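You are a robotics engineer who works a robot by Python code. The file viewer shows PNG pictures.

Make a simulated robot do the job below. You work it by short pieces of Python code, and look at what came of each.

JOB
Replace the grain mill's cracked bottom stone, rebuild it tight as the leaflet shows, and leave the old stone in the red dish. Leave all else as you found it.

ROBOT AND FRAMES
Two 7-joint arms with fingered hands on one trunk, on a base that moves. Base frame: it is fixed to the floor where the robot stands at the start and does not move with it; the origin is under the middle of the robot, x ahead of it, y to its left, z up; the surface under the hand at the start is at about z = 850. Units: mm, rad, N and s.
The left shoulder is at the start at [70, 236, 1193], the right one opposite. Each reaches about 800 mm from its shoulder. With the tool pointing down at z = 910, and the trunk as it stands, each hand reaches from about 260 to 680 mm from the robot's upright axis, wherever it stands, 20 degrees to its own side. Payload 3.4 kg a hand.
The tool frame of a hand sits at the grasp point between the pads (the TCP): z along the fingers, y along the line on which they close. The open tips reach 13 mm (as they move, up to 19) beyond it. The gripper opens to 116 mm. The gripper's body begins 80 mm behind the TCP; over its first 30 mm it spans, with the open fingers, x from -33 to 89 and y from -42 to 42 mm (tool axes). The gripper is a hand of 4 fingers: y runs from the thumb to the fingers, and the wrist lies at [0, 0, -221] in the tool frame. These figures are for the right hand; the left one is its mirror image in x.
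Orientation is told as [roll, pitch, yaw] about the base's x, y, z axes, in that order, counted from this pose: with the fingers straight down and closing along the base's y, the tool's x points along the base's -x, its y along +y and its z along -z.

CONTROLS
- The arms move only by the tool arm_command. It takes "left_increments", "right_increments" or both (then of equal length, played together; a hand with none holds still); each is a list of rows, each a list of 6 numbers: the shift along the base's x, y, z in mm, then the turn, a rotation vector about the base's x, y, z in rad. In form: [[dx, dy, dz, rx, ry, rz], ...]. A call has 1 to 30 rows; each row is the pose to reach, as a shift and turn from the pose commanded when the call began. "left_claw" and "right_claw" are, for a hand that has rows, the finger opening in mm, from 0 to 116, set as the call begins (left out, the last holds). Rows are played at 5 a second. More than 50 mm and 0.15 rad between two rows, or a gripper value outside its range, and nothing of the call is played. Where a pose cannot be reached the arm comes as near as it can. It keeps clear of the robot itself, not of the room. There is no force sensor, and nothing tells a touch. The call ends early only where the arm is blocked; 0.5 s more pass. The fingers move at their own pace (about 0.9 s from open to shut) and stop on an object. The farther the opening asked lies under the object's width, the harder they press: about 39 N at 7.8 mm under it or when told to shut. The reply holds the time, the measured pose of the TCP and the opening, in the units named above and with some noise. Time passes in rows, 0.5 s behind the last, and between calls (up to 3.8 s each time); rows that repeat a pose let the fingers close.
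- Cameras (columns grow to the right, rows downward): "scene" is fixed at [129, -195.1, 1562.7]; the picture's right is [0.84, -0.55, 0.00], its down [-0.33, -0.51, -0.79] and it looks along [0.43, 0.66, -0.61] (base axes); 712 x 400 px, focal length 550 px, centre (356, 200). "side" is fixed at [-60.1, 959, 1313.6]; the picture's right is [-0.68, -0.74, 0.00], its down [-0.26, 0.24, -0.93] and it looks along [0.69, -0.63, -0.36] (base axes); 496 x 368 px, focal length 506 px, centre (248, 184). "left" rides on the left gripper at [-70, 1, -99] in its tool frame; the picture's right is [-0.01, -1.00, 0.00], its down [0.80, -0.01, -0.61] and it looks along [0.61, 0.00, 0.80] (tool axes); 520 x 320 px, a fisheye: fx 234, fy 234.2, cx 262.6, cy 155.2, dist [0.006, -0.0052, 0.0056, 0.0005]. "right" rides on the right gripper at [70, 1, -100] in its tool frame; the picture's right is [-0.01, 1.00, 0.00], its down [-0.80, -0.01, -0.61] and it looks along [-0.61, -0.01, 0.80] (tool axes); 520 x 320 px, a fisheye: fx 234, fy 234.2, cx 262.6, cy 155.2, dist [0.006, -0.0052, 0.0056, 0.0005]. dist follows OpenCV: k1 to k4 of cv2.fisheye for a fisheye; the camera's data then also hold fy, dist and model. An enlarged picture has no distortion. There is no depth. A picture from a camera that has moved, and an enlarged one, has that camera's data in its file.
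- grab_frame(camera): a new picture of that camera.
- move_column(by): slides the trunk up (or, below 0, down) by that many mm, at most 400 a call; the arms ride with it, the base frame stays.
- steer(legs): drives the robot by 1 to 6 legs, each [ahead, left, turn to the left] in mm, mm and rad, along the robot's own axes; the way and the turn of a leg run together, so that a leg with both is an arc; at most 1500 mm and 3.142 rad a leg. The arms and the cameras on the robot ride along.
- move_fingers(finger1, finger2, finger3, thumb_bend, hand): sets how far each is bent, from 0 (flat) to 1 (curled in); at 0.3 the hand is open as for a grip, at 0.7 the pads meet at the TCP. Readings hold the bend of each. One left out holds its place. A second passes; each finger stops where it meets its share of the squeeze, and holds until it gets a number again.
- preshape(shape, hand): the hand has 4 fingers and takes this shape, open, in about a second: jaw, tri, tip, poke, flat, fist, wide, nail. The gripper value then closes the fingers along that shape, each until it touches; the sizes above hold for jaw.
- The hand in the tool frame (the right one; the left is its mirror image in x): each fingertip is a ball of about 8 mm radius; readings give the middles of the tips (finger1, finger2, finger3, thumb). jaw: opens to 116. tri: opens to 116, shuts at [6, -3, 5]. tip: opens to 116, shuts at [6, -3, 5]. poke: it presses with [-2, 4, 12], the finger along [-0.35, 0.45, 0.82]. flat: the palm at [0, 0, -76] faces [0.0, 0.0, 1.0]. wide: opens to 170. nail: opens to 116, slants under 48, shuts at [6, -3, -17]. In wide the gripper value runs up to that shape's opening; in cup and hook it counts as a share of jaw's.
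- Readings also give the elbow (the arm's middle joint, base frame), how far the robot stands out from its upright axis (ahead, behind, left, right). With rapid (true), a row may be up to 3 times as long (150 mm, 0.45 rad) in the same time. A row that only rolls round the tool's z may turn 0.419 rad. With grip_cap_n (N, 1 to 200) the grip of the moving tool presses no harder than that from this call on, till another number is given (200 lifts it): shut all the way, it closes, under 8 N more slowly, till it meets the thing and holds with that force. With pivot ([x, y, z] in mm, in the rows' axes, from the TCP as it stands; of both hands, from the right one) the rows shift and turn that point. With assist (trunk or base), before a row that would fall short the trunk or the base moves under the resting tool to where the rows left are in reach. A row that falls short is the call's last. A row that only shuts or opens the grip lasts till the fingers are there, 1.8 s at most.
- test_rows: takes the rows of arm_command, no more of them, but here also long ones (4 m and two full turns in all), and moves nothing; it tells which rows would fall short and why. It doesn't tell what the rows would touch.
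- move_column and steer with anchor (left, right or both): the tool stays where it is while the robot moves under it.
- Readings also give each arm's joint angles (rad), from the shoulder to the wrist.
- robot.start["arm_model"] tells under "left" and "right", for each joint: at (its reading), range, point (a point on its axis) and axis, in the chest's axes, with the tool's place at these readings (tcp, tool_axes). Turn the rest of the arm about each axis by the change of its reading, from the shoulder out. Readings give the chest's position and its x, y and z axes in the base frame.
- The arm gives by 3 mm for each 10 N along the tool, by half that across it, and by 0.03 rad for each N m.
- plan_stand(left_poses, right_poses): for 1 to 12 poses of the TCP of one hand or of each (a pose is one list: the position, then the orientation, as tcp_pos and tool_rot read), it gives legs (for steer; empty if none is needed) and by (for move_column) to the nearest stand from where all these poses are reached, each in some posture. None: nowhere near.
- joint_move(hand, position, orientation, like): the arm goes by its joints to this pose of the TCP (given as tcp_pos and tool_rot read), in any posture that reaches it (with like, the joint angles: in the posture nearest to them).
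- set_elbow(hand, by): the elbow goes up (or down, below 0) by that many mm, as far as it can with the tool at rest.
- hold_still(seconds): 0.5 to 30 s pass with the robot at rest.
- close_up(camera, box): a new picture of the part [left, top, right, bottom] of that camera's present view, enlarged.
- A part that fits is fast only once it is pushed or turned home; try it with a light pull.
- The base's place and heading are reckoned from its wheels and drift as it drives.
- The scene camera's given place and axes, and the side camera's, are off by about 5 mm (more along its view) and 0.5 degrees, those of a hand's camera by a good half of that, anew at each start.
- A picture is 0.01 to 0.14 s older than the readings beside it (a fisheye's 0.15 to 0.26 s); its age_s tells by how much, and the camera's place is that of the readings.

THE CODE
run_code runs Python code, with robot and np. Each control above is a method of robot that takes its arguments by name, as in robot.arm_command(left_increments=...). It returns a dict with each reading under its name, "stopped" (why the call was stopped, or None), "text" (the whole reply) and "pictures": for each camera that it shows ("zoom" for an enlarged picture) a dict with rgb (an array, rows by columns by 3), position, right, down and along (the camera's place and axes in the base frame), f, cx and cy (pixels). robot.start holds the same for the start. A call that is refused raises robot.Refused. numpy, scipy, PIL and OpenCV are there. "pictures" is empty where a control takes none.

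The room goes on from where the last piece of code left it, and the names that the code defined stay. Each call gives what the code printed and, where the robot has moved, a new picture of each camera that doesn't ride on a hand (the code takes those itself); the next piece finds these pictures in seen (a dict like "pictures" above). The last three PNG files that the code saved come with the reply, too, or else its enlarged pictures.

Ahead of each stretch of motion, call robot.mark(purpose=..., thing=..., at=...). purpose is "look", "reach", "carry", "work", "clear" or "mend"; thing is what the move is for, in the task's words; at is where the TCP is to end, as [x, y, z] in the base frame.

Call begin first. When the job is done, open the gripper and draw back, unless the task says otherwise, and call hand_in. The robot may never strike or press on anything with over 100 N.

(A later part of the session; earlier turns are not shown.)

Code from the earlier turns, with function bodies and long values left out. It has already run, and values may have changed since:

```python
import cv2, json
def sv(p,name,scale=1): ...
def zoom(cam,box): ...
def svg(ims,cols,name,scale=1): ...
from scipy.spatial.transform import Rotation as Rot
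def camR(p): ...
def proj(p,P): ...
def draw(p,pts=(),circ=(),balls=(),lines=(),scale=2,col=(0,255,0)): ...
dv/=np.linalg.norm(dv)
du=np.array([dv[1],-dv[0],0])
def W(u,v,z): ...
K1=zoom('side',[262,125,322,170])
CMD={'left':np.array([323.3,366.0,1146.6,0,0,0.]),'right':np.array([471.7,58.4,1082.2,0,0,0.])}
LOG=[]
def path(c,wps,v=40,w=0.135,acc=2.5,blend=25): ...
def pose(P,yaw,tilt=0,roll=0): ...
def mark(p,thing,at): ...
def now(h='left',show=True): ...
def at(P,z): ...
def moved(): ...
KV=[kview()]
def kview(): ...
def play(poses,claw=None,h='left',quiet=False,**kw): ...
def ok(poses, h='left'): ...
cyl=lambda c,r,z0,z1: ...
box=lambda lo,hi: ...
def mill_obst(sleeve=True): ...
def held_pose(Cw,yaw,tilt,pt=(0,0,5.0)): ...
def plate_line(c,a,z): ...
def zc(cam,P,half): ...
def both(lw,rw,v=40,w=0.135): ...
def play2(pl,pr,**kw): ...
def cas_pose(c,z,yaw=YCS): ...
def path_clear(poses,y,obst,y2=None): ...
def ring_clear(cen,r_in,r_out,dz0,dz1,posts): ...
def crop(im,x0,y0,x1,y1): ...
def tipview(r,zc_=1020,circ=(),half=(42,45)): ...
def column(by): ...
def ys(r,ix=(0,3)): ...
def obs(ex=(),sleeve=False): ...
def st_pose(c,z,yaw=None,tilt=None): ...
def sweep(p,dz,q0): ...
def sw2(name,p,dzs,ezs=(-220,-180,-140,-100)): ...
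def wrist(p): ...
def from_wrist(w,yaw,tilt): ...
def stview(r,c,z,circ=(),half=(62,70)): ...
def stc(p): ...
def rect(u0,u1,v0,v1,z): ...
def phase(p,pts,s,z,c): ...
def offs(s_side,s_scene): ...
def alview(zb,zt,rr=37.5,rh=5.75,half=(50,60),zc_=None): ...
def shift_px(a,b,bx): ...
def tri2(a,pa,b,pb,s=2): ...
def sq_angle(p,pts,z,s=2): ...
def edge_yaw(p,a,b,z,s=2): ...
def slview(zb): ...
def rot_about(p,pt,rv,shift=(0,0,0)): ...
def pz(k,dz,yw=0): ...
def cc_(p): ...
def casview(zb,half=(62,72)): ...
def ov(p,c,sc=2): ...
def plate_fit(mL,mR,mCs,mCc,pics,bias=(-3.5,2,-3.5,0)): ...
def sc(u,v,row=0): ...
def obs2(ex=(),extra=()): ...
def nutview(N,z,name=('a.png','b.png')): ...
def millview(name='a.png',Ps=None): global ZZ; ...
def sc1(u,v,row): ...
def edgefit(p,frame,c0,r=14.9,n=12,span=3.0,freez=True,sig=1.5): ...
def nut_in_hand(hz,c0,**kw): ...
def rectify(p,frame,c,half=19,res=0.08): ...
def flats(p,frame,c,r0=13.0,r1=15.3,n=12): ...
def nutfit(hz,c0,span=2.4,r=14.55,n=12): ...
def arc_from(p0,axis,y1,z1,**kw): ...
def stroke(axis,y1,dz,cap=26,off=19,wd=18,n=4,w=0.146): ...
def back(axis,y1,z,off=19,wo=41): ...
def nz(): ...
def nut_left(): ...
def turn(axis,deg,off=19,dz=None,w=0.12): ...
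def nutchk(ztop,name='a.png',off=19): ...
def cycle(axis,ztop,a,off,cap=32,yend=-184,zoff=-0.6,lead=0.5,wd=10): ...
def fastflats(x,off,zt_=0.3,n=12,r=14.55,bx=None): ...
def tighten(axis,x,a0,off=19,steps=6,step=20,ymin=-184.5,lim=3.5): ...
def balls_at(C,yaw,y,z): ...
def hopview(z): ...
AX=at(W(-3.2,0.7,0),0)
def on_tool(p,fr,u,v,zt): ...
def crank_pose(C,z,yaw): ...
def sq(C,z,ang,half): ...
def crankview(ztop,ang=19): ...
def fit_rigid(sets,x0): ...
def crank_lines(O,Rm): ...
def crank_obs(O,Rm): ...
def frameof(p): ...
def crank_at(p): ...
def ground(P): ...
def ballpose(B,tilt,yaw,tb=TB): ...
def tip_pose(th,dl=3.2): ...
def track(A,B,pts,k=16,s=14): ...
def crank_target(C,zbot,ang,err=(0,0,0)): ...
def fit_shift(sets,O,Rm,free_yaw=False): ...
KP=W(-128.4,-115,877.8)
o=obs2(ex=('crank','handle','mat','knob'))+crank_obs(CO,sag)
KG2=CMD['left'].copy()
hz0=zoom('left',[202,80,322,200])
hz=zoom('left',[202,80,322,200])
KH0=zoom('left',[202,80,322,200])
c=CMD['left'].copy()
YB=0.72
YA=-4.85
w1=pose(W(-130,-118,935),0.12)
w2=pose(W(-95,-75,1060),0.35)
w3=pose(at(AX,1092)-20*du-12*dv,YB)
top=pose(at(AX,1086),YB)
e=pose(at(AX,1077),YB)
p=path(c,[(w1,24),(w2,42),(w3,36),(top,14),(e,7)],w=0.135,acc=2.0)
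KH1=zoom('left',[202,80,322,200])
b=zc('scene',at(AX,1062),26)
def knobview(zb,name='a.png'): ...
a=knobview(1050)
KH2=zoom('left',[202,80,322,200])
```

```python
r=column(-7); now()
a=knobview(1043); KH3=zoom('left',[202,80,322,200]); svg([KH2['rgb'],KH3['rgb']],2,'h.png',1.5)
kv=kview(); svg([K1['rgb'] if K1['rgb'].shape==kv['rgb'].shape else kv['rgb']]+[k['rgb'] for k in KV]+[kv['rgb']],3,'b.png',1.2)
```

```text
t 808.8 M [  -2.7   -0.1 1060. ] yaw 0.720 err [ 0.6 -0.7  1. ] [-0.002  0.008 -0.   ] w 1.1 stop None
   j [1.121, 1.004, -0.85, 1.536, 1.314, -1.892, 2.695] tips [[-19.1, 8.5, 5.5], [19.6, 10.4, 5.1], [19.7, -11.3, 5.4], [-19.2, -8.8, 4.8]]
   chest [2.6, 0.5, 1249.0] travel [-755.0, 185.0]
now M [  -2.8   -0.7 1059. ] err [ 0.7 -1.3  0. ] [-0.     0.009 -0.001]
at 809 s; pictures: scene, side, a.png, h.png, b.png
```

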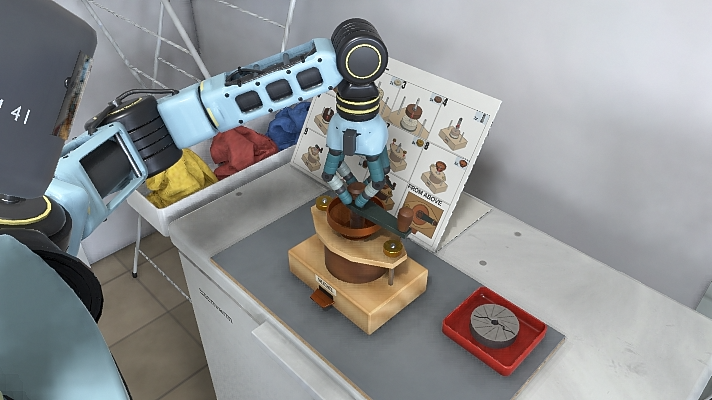

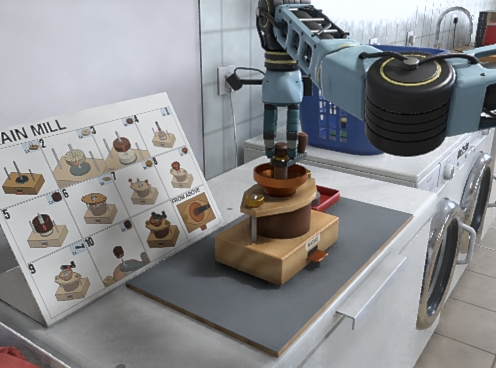

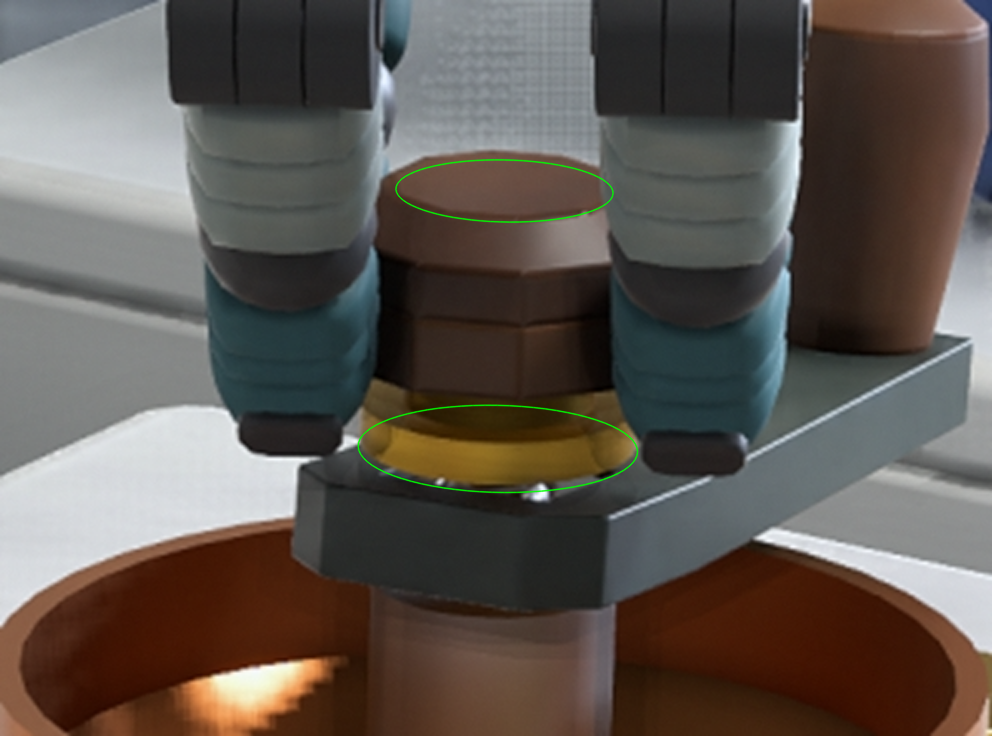

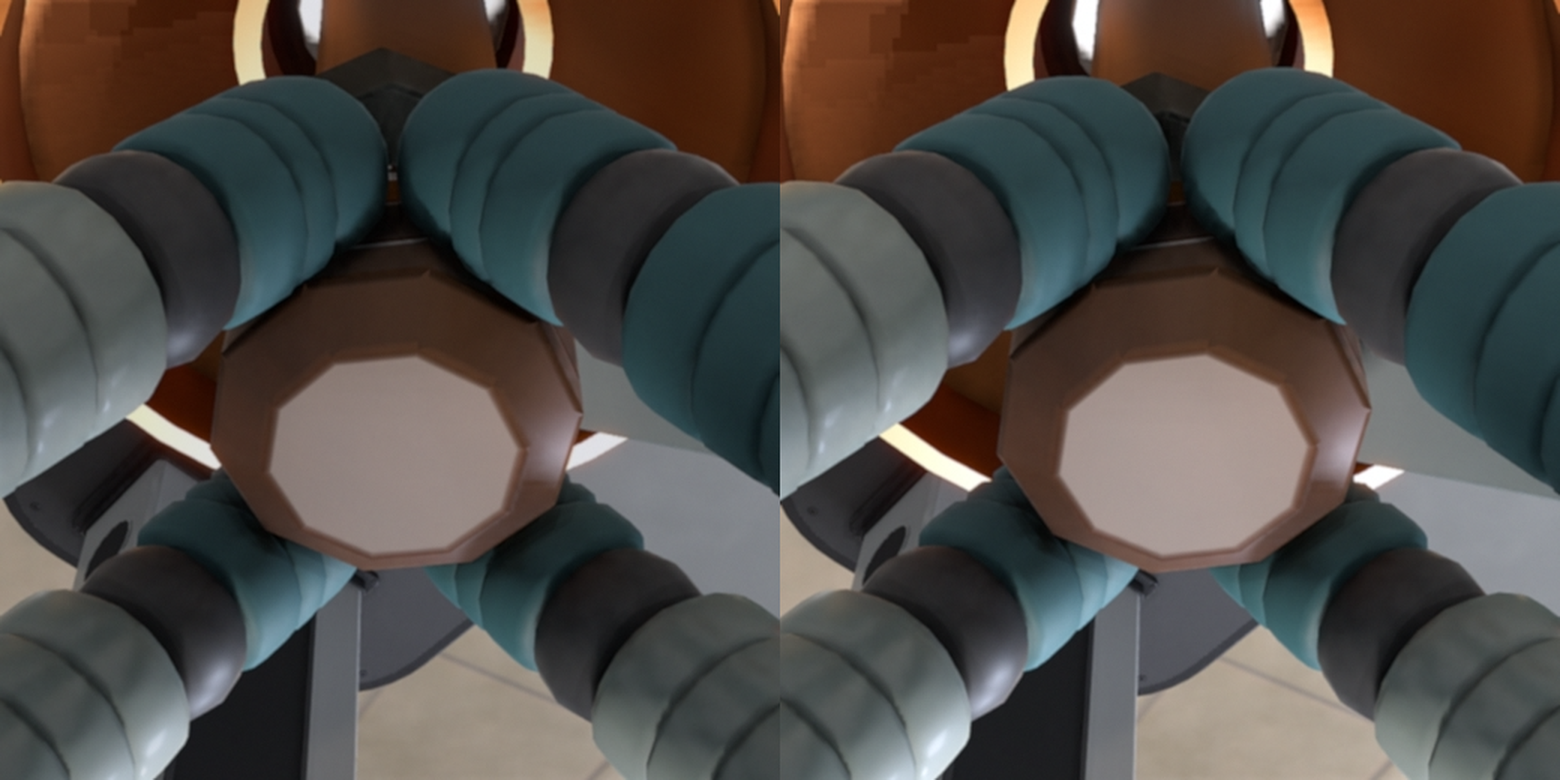

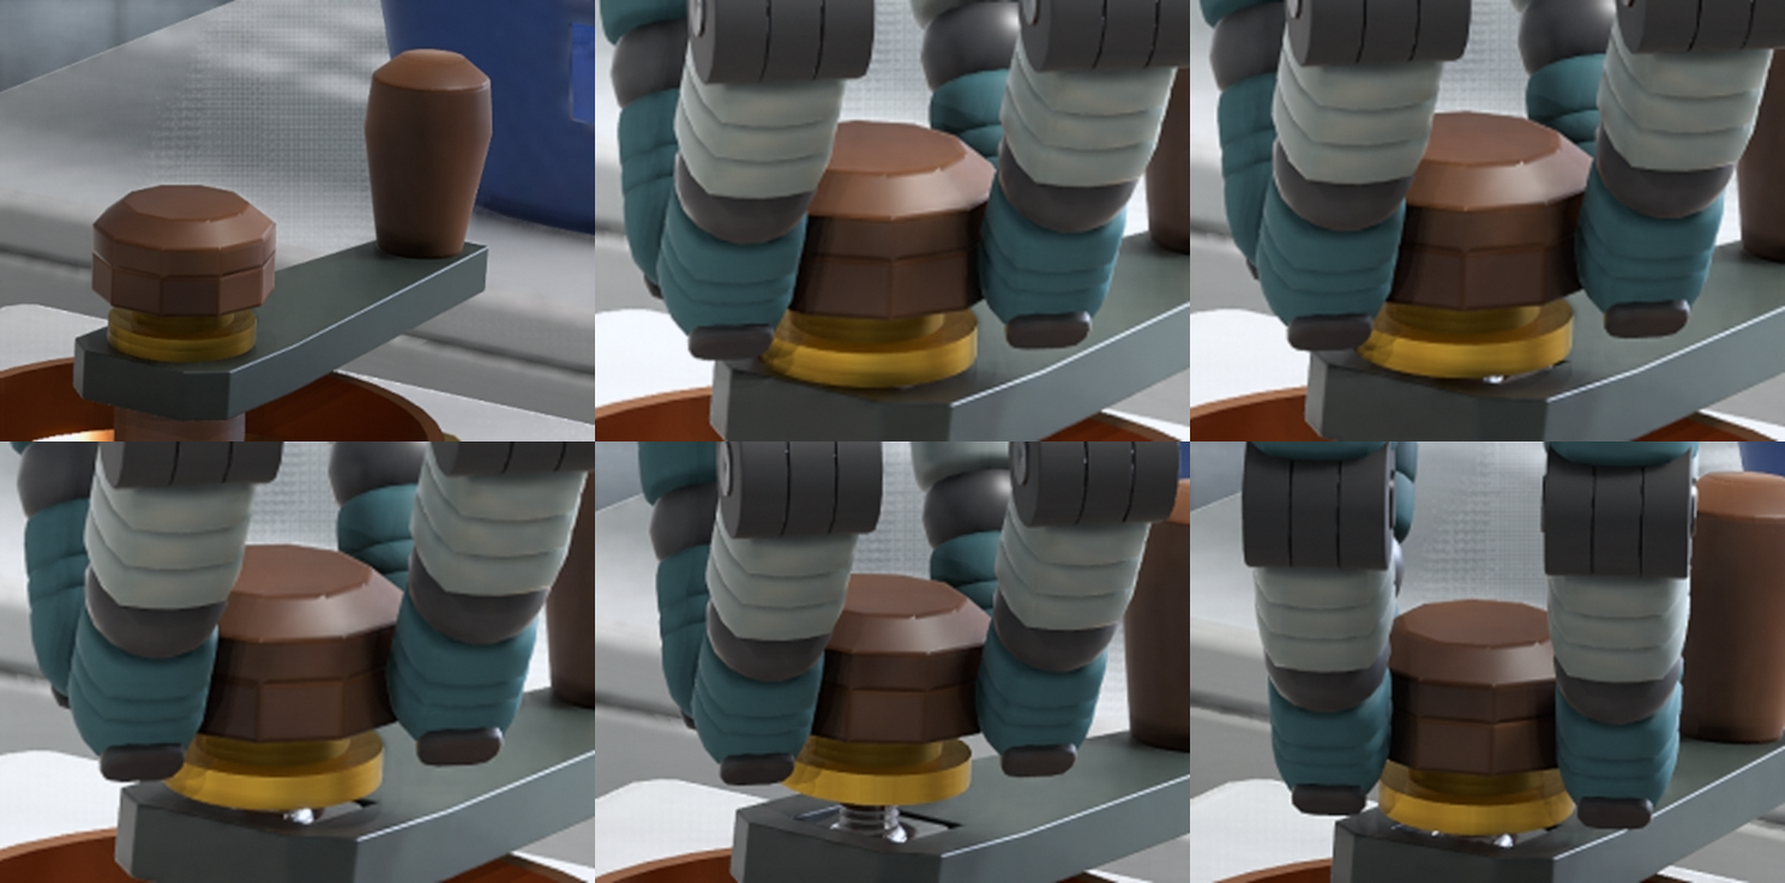

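```python
c=CMD['left'].copy(); e=c.copy(); e[5]=YA; e[2]-=1.4
p=path(c,[e],w=0.36,acc=1.5); assert ok(p)
mark('work','knob',e)
r=play(p); now()
a=knobview(1042.6); KH4=zoom('left',[202,80,322,200]); svg([KH3['rgb'],KH4['rgb']],2,'h.png',1.5); moved()
```

```text
t 812.8 M [  -3.4    0.2 1058. ] yaw -4.850 err [-0.1 -0.6  0.4] [-0.     0.007 -0.008] w 1.1 stop None
   j [1.244, 1.054, -1.04, 1.538, 1.403, -1.808, -2.866] tips [[-19.6, 9.2, 4.4], [19.6, 10.4, 5.1], [19.7, -11.3, 5.4], [-19.3, -7.6, 4.9]]
now M [  -2.8   -0.8 1058.4] err [ 0.7 -1.4  0.8] [-0.002  0.008 -0.008]
base shift px (0.5 mm each) [(0, 1, 0.96), (-1, 0, 0.99), (0, 3, 0.98)]
at 813 s; pictures: scene, side, a.png, h.png
```

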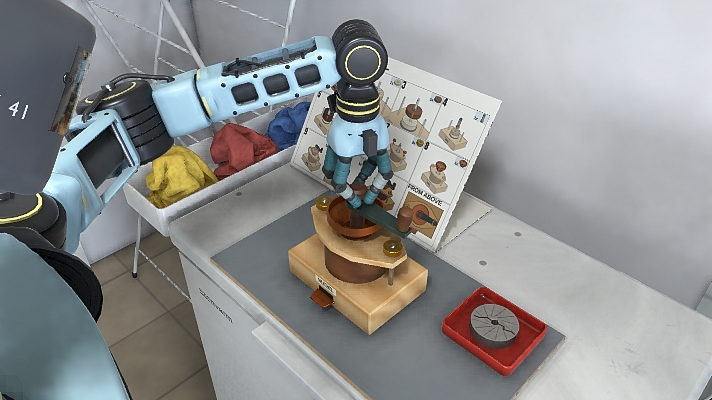

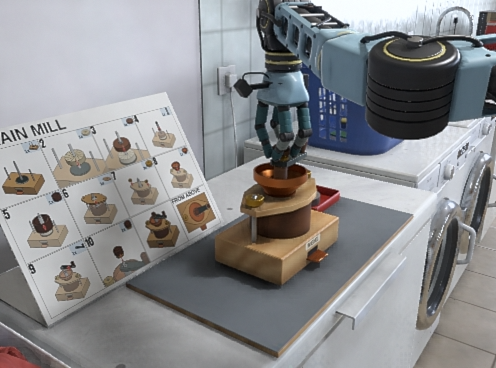

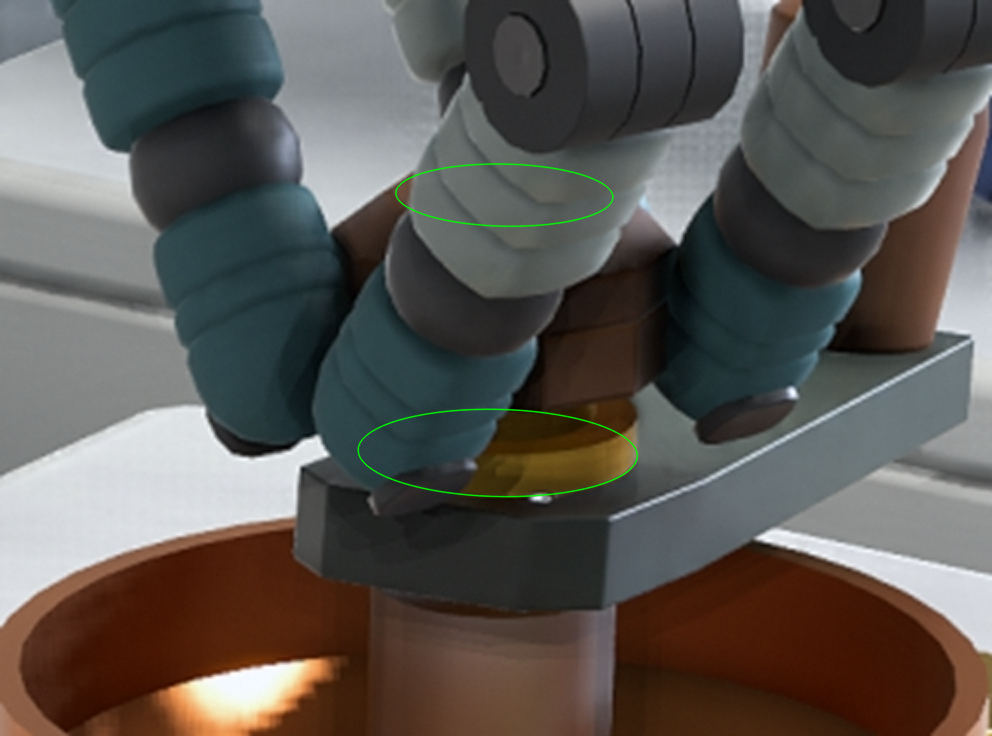

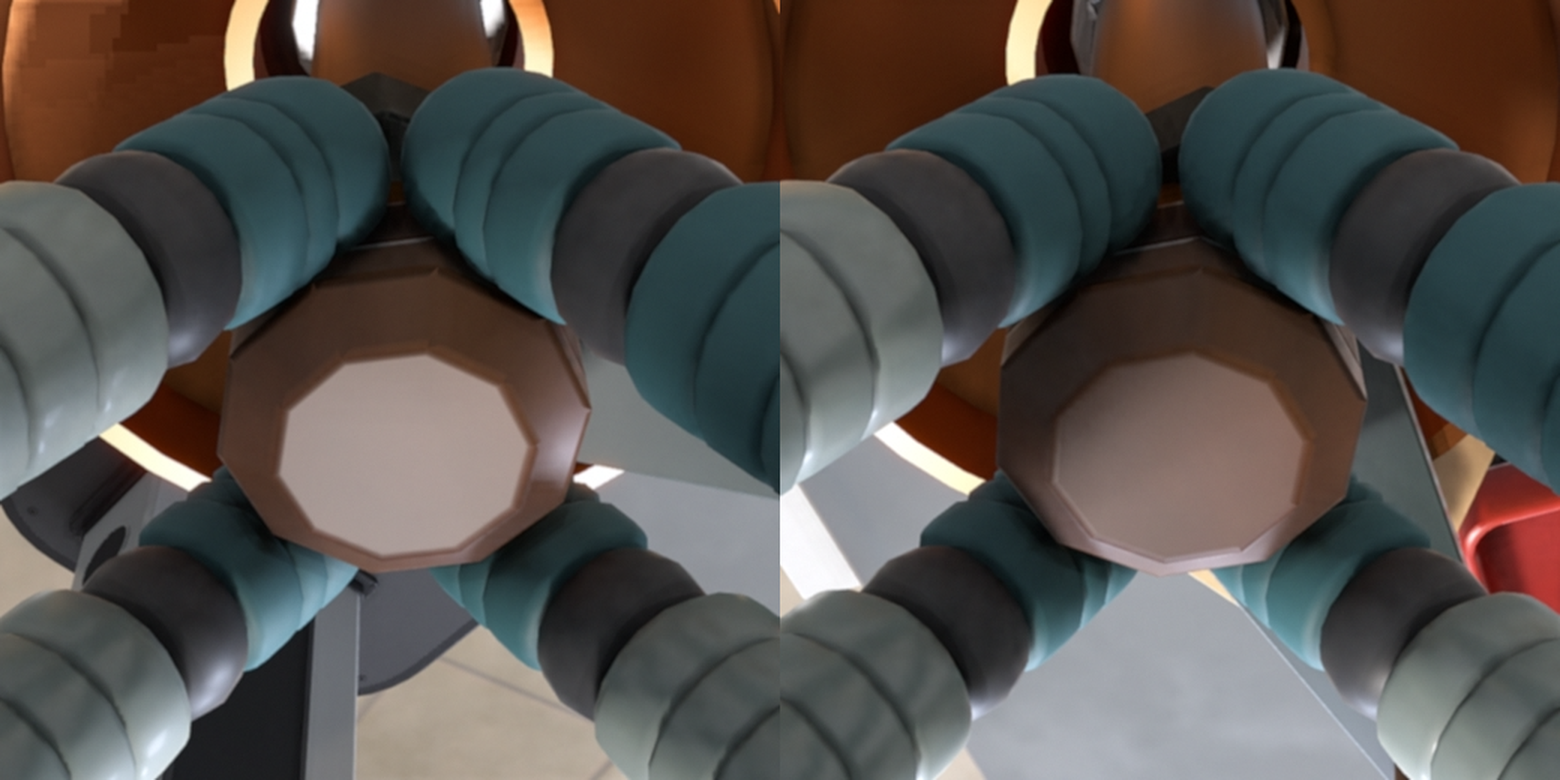

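```python
YB=0.90
c=CMD['left'].copy(); e=c.copy(); e[5]=YB; e[2]=1060.6
p=[c]+path(c,[e],w=0.40,acc=1.5); assert ok(p)
mark('reach','knob',e)
r=play(p,claw=24); now()
a=knobview(1042.6); KH5=zoom('left',[202,80,322,200]); sv(KH5,'h.png',1.5)
```

```text
t 817.5 M [  -1.2    1.5 1061.6] yaw 0.900 err [1.8 1.2 1. ] [ 0.001  0.003 -0.001] w 24.3 stop None
   j [1.114, 0.997, -0.831, 1.534, 1.3, -1.899, 2.871] tips [[-19.8, 20.7, 5.0], [18.5, 19.7, 4.9], [18.5, -19.7, 5.5], [-19.0, -19.3, 4.4]]
now M [  -2.3    1.1 1060.5] err [ 0.8  0.6 -0.1] [ 0.002  0.006 -0.002]
at 817 s; pictures: scene, side, a.png, h.png
```

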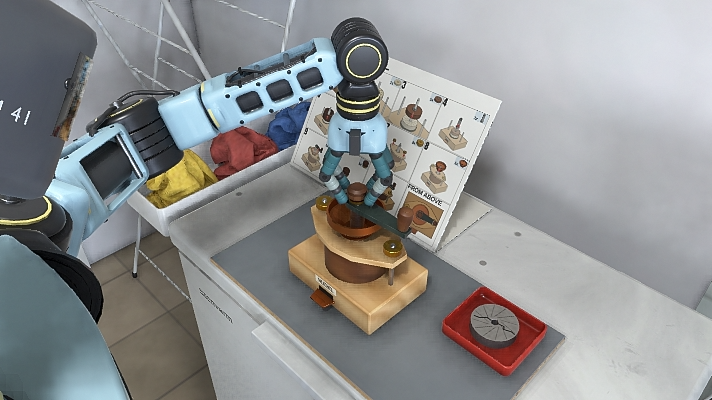

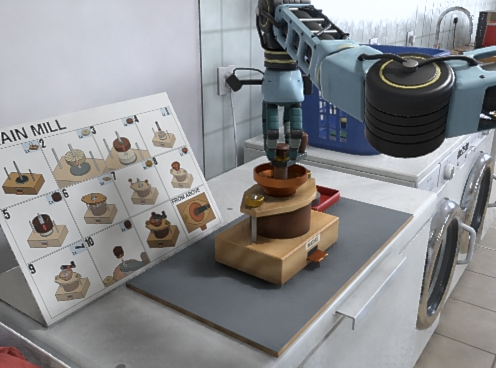

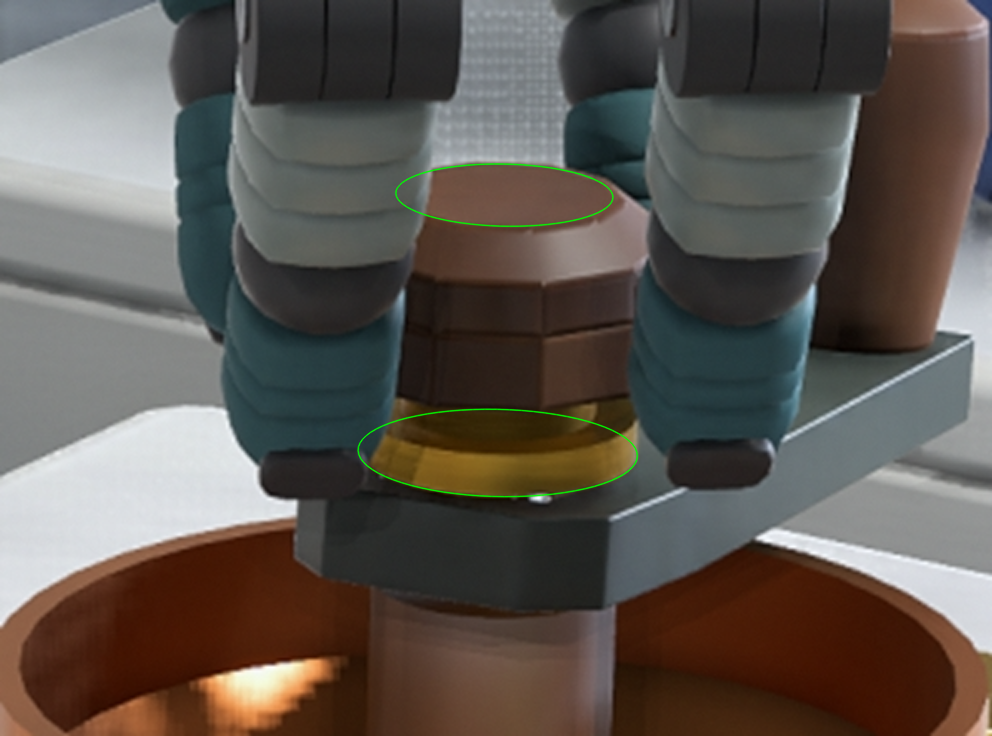

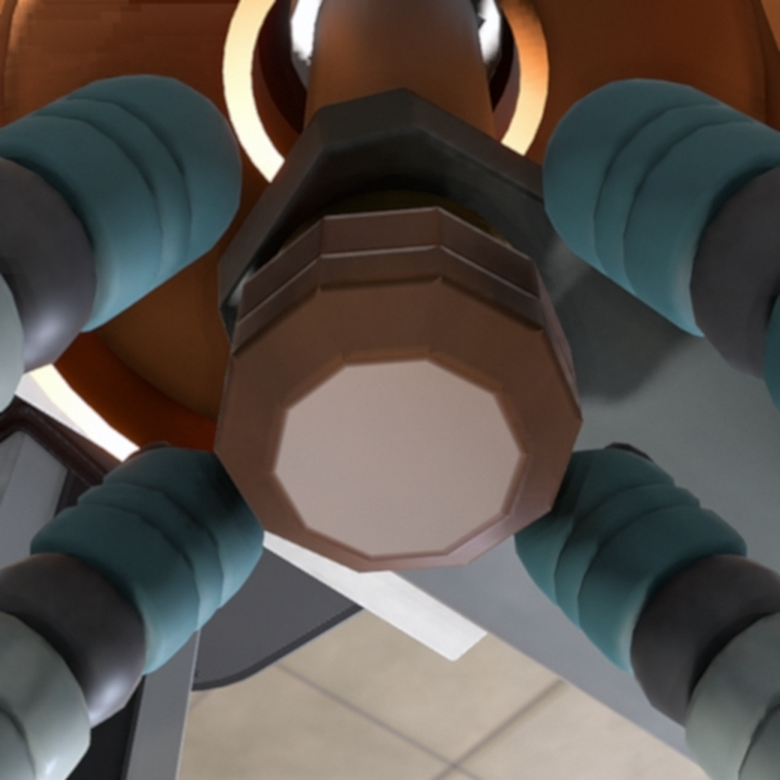

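```python
c=CMD['left'].copy(); c[:3]+=-0.3*du-1.2*dv
r=play([c]*3,claw=6,grip_cap_n=22); now(); KH6=zoom('left',[202,80,322,200])
tp=np.array(r['left_fingertips']); assert np.abs(tp[:,1]).min()>5 and np.abs(tp[:,1]).max()<15
e=c.copy(); e[5]=YA; e[2]-=1.15
p=path(c,[e],w=0.38,acc=1.5); assert ok(p)
mark('work','knob',e)
r=play(p); now()
a=knobview(1041.5); KH7=zoom('left',[202,80,322,200]); svg([KH6['rgb'],KH7['rgb']],2,'h.png',1.5); moved()
```

```text
t 818.6 M [  -3.4   -0.3 1057.8] yaw 0.900 err [ 0.   0.3 -2.8] [ 0.001  0.007 -0.002] w 12.1 stop None
   j [1.107, 0.998, -0.831, 1.541, 1.304, -1.899, 2.875] tips [[-19.7, 8.7, 2.2], [19.2, 7.1, 2.3], [19.6, -7.4, 3.8], [-18.7, -7.9, 1.7]]
now M [  -4.1   -0.7 1058.2] err [-0.6 -0.3 -2.4] [ 0.     0.007 -0.004]
t 822.8 M [  -3.1   -0.8 1058.2] yaw -4.850 err [ 0.4 -0.2 -1.2] [-0.002  0.005 -0.   ] w 2.7 stop None
   j [1.288, 1.063, -1.091, 1.541, 1.426, -1.798, -2.85] tips [[-19.5, 10.5, 4.5], [19.7, 10.0, 4.7], [19.6, -10.9, 5.1], [-19.0, -10.3, 5.5]]
now M [  -2.    -0.9 1058.9] err [ 1.5 -0.1 -0.5] [-0.002  0.007 -0.   ]
base shift px (0.5 mm each) [(0, 1, 0.97), (-1, 0, 0.99), (0, 4, 0.98)]
at 823 s; pictures: scene, side, a.png, h.png
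```

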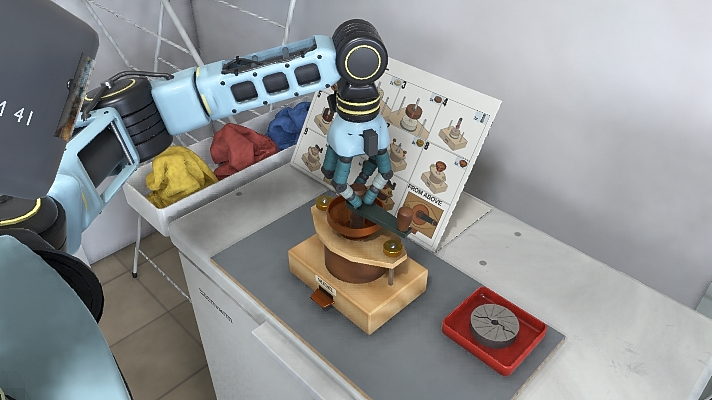

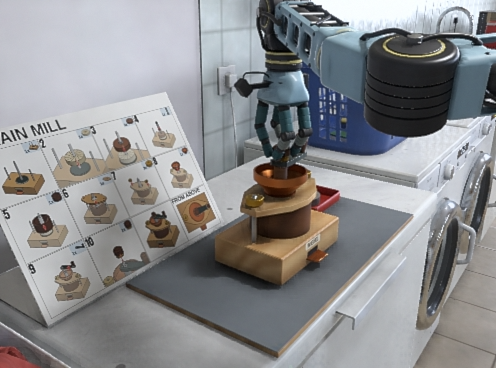

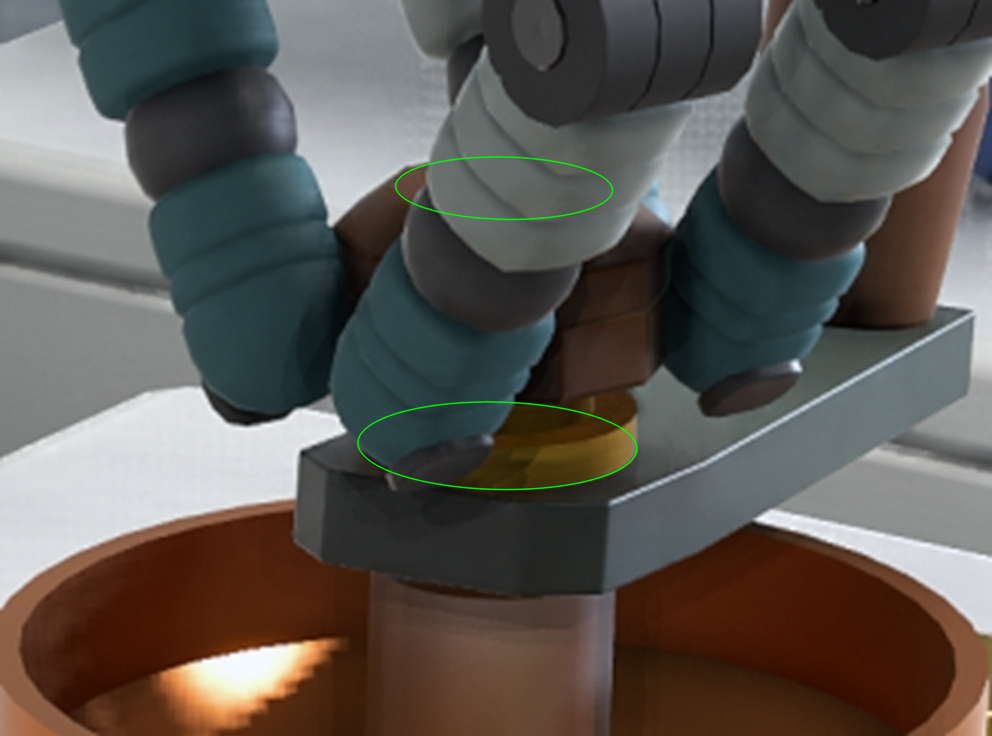

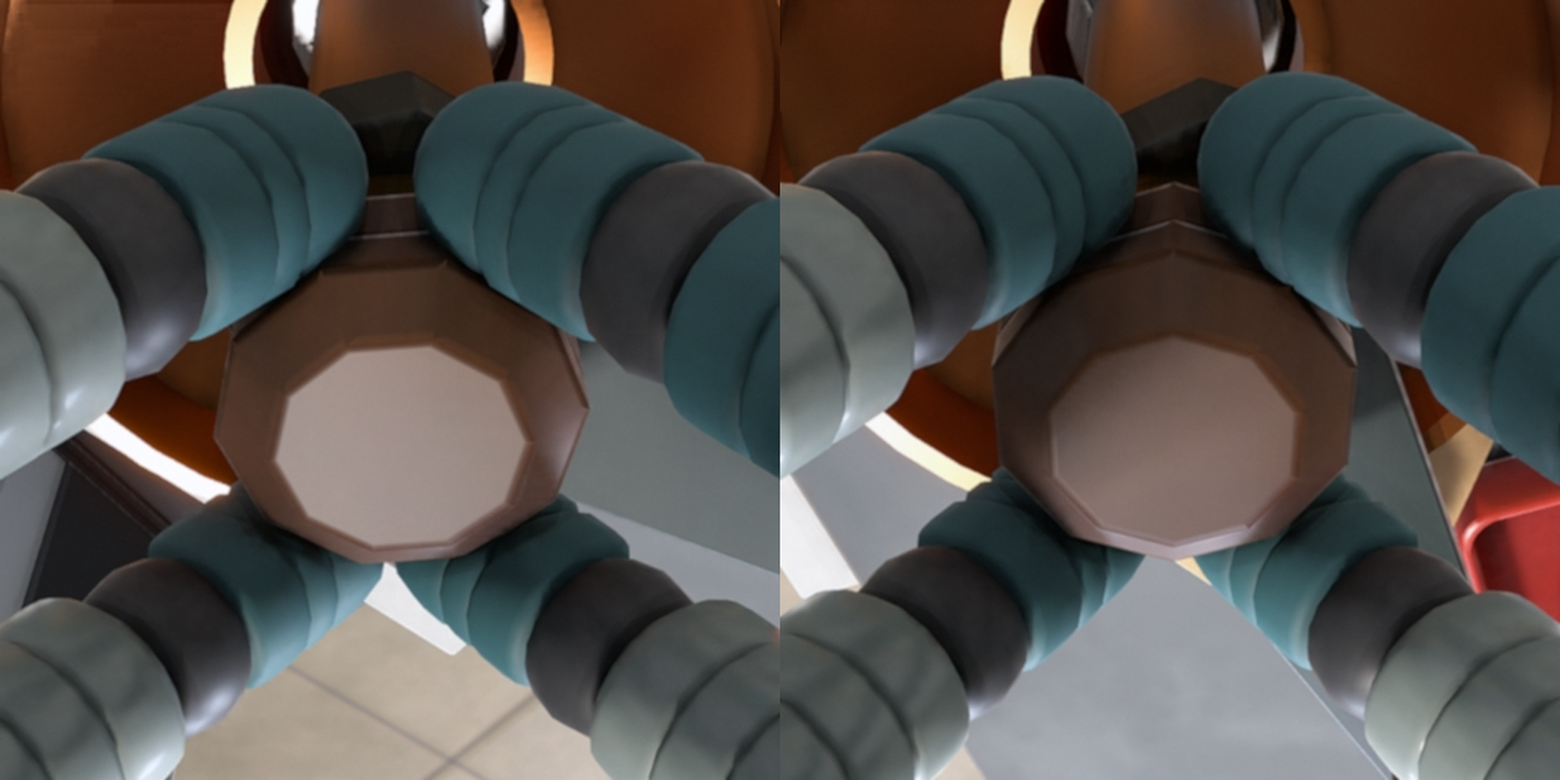

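```python
c=CMD['left'].copy(); e=c.copy(); e[5]=0.52; e[2]=1059.8
p=[c]+path(c,[e],w=0.40,acc=1.5); assert ok(p)
mark('reach','knob',e)
r=play(p,claw=24); now(); KH8=zoom('left',[202,80,322,200])
a=knobview(1041.5); sv(KH8,'h.png',1.5)
```

```text
t 827.2 M [  -5.     0.1 1059.2] yaw 0.520 err [-1.6  0.3 -0.6] [-0.004  0.003  0.004] w 24.6 stop None
   j [1.134, 1.011, -0.857, 1.543, 1.325, -1.894, 2.503] tips [[-18.8, 20.8, 4.2], [18.8, 19.8, 4.6], [19.3, -20.4, 4.8], [-17.6, -19.9, 3.9]]
now M [  -4.5   -0.3 1059.9] err [-1.  -0.   0.1] [-0.001  0.005 -0.   ]
at 827 s; pictures: scene, side, a.png, h.png
```

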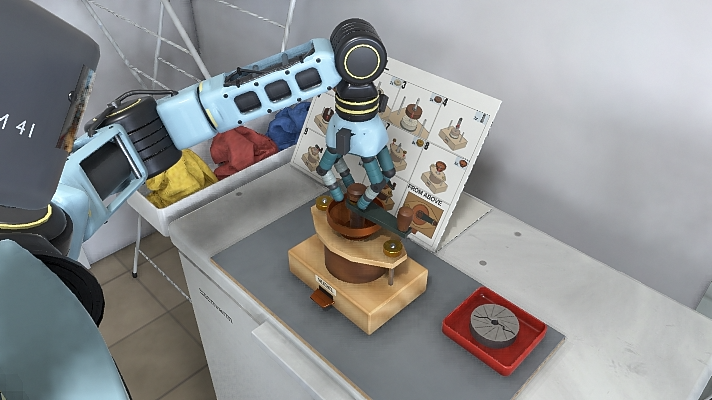

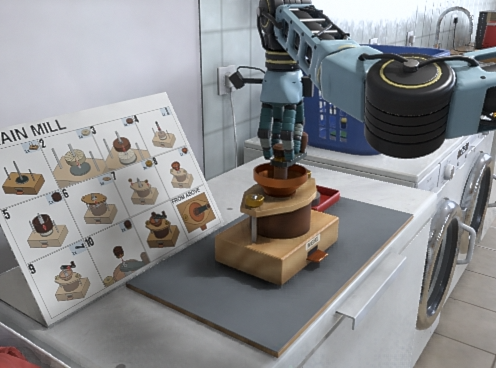

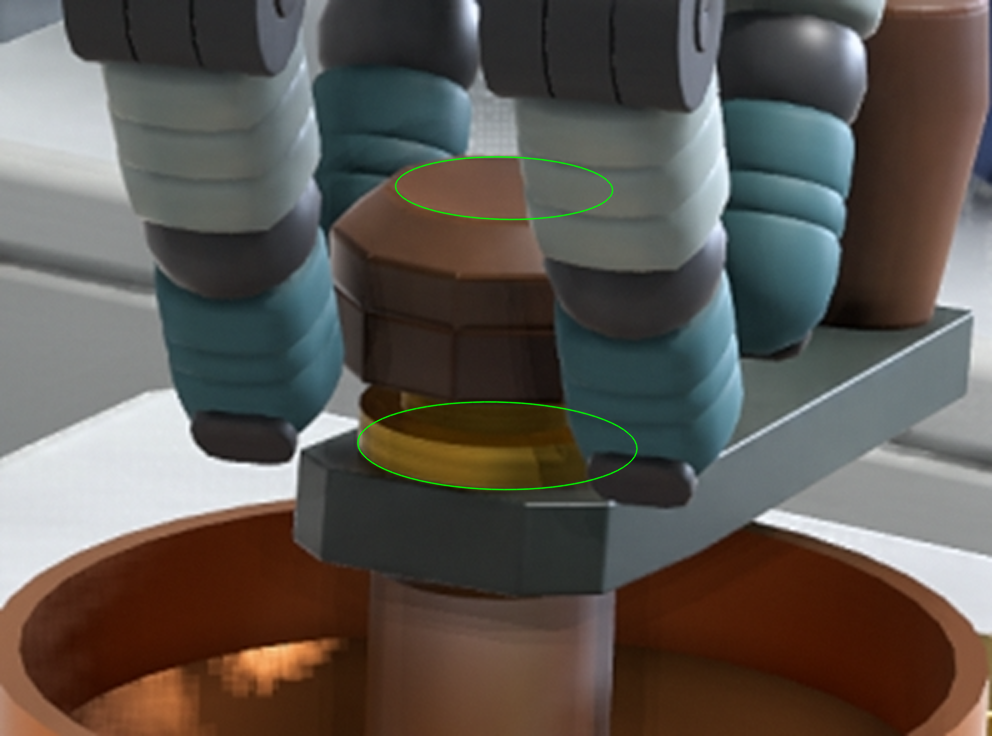

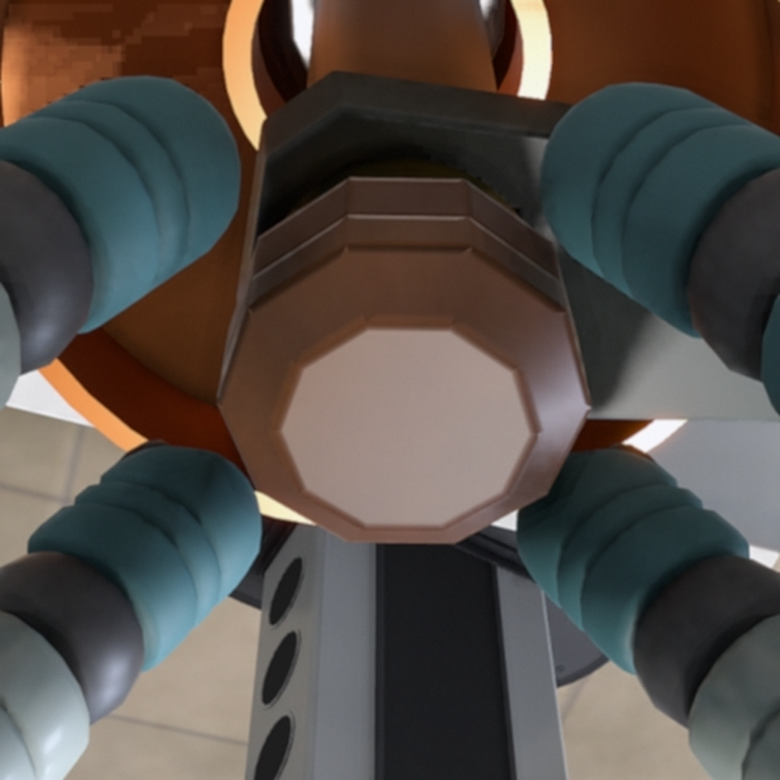

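```python
c=CMD['left'].copy(); c[:3]+=0.8*du-0.5*dv
r=play([c]*3,claw=6,grip_cap_n=26); now(); KH6=zoom('left',[202,80,322,200])
tp=np.array(r['left_fingertips']); assert np.abs(tp[:,1]).min()>4 and np.abs(tp[:,1]).max()<15
e=c.copy(); e[5]=YA; e[2]-=1.1
p=path(c,[e],w=0.36,acc=1.5); assert ok(p)
mark('work','knob',e)
r=play(p); now()
a=knobview(1040.4); KH7=zoom('left',[202,80,322,200]); svg([KH6['rgb'],KH7['rgb']],2,'h.png',1.5); moved()
```

```text
t 829.2 M [  -4.1   -0.2 1057.7] yaw 0.520 err [-1.5  0.5 -2.1] [-0.003  0.007 -0.001] w 7.8 stop None
   j [1.134, 1.005, -0.86, 1.534, 1.323, -1.892, 2.499] tips [[-18.5, 8.2, 2.4], [18.7, 6.1, 2.4], [19.2, -6.8, 2.9], [-19.7, -7.1, 1.8]]
now M [  -4.6    0.3 1057.3] err [-2.1  0.9 -2.5] [-0.002  0.011 -0.001]
t 833.2 M [  -3.1   -1.1 1057.2] yaw -4.850 err [-0.3 -0.2 -1.5] [ 0.     0.002 -0.002] w 6.1 stop None
   j [1.258, 1.056, -1.058, 1.541, 1.407, -1.805, -2.855] tips [[-18.8, 11.6, 5.1], [19.1, 8.2, 3.0], [18.9, -9.5, 5.0], [-18.4, -11.4, 3.6]]
now M [  -1.9    0.1 1057.6] err [ 0.5  1.2 -1.1] [ 0.002  0.005 -0.005]
base shift px (0.5 mm each) [(0, 1, 0.96), (-1, 0, 0.99), (0, 5, 0.98)]
at 833 s; pictures: scene, side, a.png, h.png
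```

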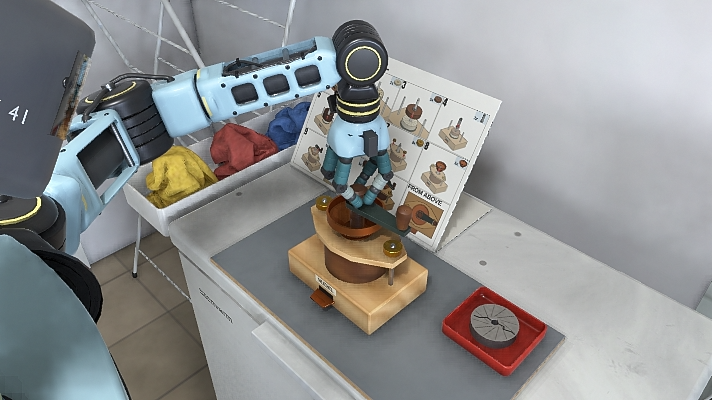

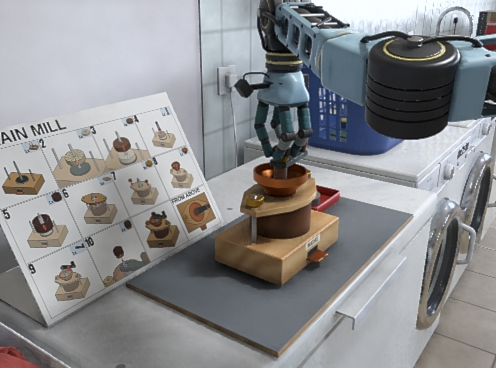

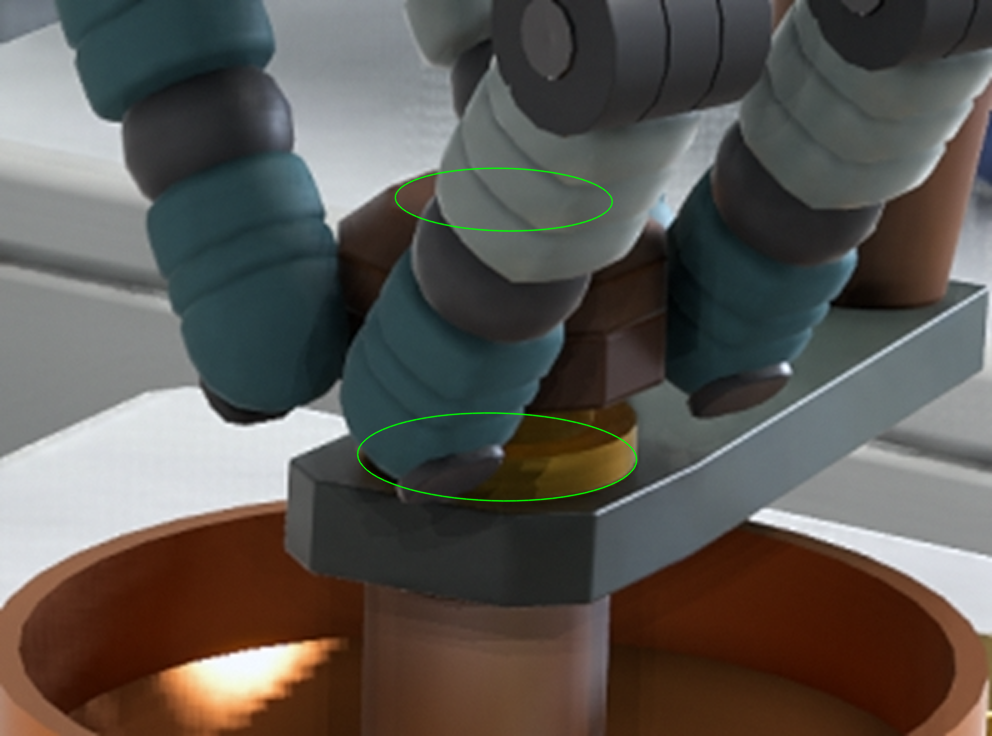

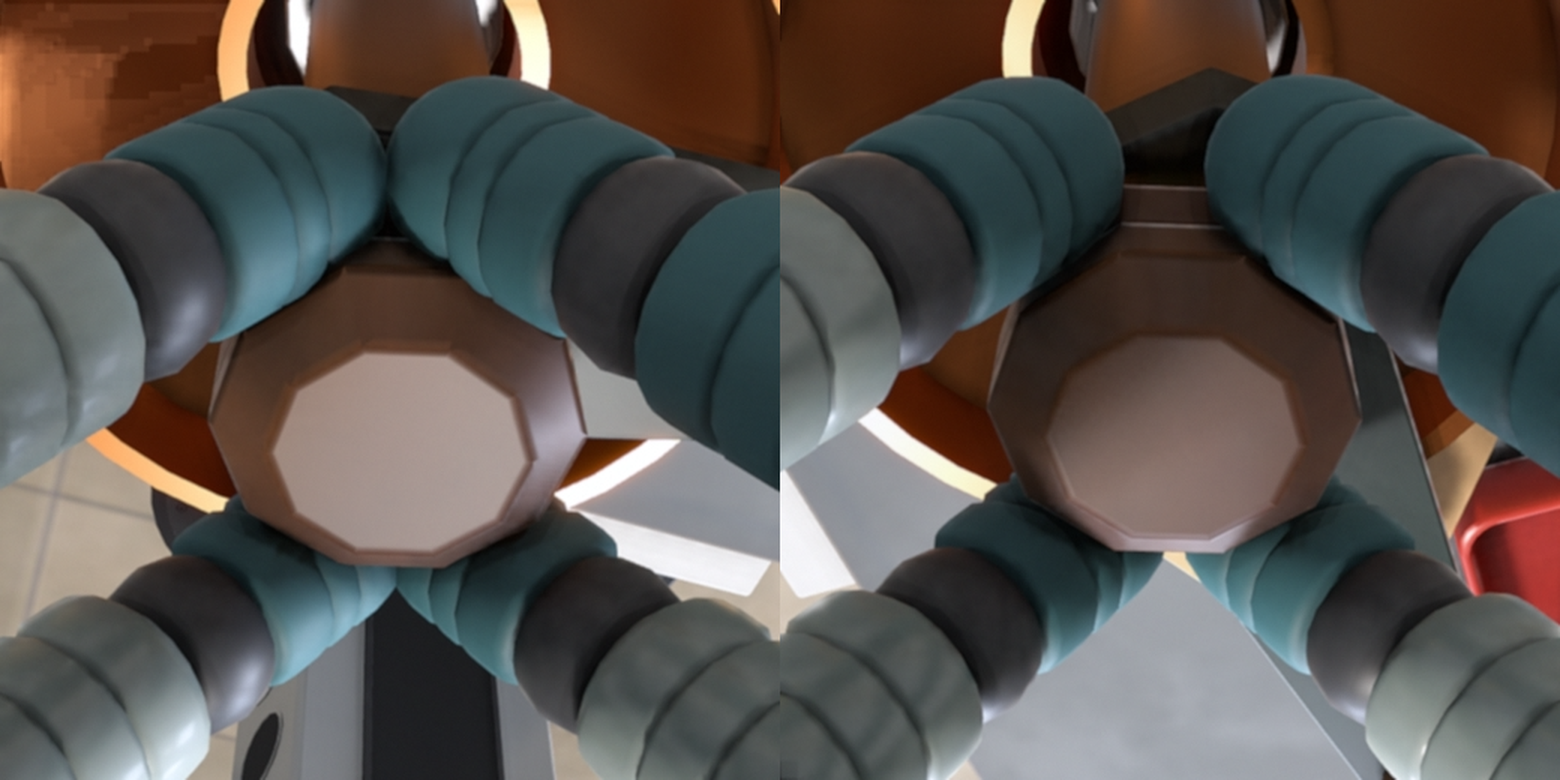

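```python
for i,(cm,hh,rr) in enumerate(LOG[:9]):
    er=(Rot.from_euler('xyz',rr['left_tool_rot'])*Rot.from_euler('xyz',cm[3:]).inv()).as_rotvec()
    print(i,round(cm[5],3),er.round(3))
```

```text
0 -4.498 [0.001 0.001 0.005]
1 -4.498 [0.001 0.001 0.003]
2 -4.498 [0.001 0.001 0.005]
3 -3.798 [ 0.001  0.003 -0.006]
4 -3.772 [-0.003 -0.001 -0.004]
5 -3.772 [-0.005 -0.    -0.004]
6 -1.572 [-0.005  0.002  0.005]
7 0.97 [ 0.001 -0.003 -0.003]
8 -4.685 [-0.001  0.006 -0.001]
at 833 s; pictures: none, as the robot has not moved
```

```python
for n,v in list(globals().items()):
    if isinstance(v,dict) and 'rgb' in v and 'position' in v:
        if n[0] in 'KkZz' and len(n)<5: print(n,v['rgb'].shape,np.round(v['position']),round(v['f']),np.round(proj(v,at(AX,1052))[0]))
for v in KV: print(v['rgb'].shape,round(v['f']),np.round(proj(v,at(AX,1052))[0]))
def warp(p,q):
    # picture p seen in the pixel grid of q (same camera place)
    H,Wd=q['rgb'].shape[:2]; U,V=np.meshgrid(np.arange(Wd)+0.5,np.arange(H)+0.5)
    D=np.stack([(U-q['cx'])/q['f'],(V-q['cy'])/q['f'],np.ones_like(U)],-1)@camR(q)@camR(p).T
    return cv2.remap(p['rgb'],(D[...,0]/D[...,2]*p['f']+p['cx']-0.5).astype(np.float32),(D[...,1]/D[...,2]*p['f']+p['cy']-0.5).astype(np.float32),cv2.INTER_CUBIC)
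n1=zoom('side',[262,122,326,170]); svg([K1['rgb'],warp(n1,K1)],2,'a.png',1.8)
```

```text
Z1 (520, 520, 3) [421. 584. 972.] 1480 [ 518. 1140.]
Z2 (520, 520, 3) [ 422.  584. 1025.] 1480 [ 582. 1696.]
Z3 (520, 520, 3) [ 542.  263. 1154.] 1480 [291. 404.]
Z4 (400, 712, 3) [ 129. -195. 1563.] 1956 [ 577. -144.]
Z5 (368, 496, 3) [ -60.  959. 1314.] 1791 [ 262. -120.]
z1 (520, 520, 3) [448. 514. 980.] 1040 [1163. 1169.]
z2 (520, 520, 3) [448. 514. 980.] 1288 [1348.  505.]
z4 (400, 712, 3) [ 137. -196. 1559.] 1956 [ 560. -139.]
z5 (368, 496, 3) [ -65.  964. 1314.] 1791 [ 271. -123.]
K1 (368, 496, 3) [ -60.  959. 1314.] 4134 [142. 240.]
K2 (400, 712, 3) [ 129. -195. 1563.] 4884 [196. 120.]
k2 (400, 712, 3) [ 137. -196. 1559.] 4884 [154. 132.]
k1 (368, 496, 3) [ -65.  964. 1314.] 4134 [162. 232.]
K2b (400, 712, 3) [ 129. -195. 1563.] 4884 [196. 120.]
KUP (368, 496, 3) [ -60.  959. 1314.] 3876 [164. 278.]
KUPs (400, 712, 3) [ 137. -195. 1559.] 3925 [276. 198.]
Zs (368, 496, 3) [ -64.  963. 1314.] 1691 [-86.  55.]
Zh (520, 520, 3) [478. -44. 997.] 449 [7459. 2518.]
Z0 (520, 520, 3) [424. 580. 962.] 1480 [ 503. 1046.]
KH0 (520, 520, 3) [481. 234. 976.] 957 [1640.  230.]
KH1 (520, 520, 3) [ 559.  414. 1175.] 957 [274. 199.]
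KH2 (520, 520, 3) [ 560.  413. 1165.] 957 [262. 234.]
KH3 (520, 520, 3) [ 560.  412. 1157.] 957 [256. 266.]
kv (368, 496, 3) [ -60.  959. 1314.] 5472 [216. 263.]
KH4 (520, 520, 3) [ 517.  435. 1157.] 957 [260. 263.]
KH5 (520, 520, 3) [ 551.  423. 1159.] 957 [265. 268.]
KH6 (520, 520, 3) [ 567.  402. 1155.] 957 [267. 266.]
KH7 (520, 520, 3) [ 517.  436. 1156.] 957 [256. 273.]
KH8 (520, 520, 3) [ 566.  401. 1158.] 957 [262. 255.]
(368, 496, 3) 6201 [212. 237.]
(368, 496, 3) 6201 [212. 237.]
(368, 496, 3) 6201 [212. 237.]
(368, 496, 3) 5472 [216. 263.]
at 833 s; pictures: a.png
```

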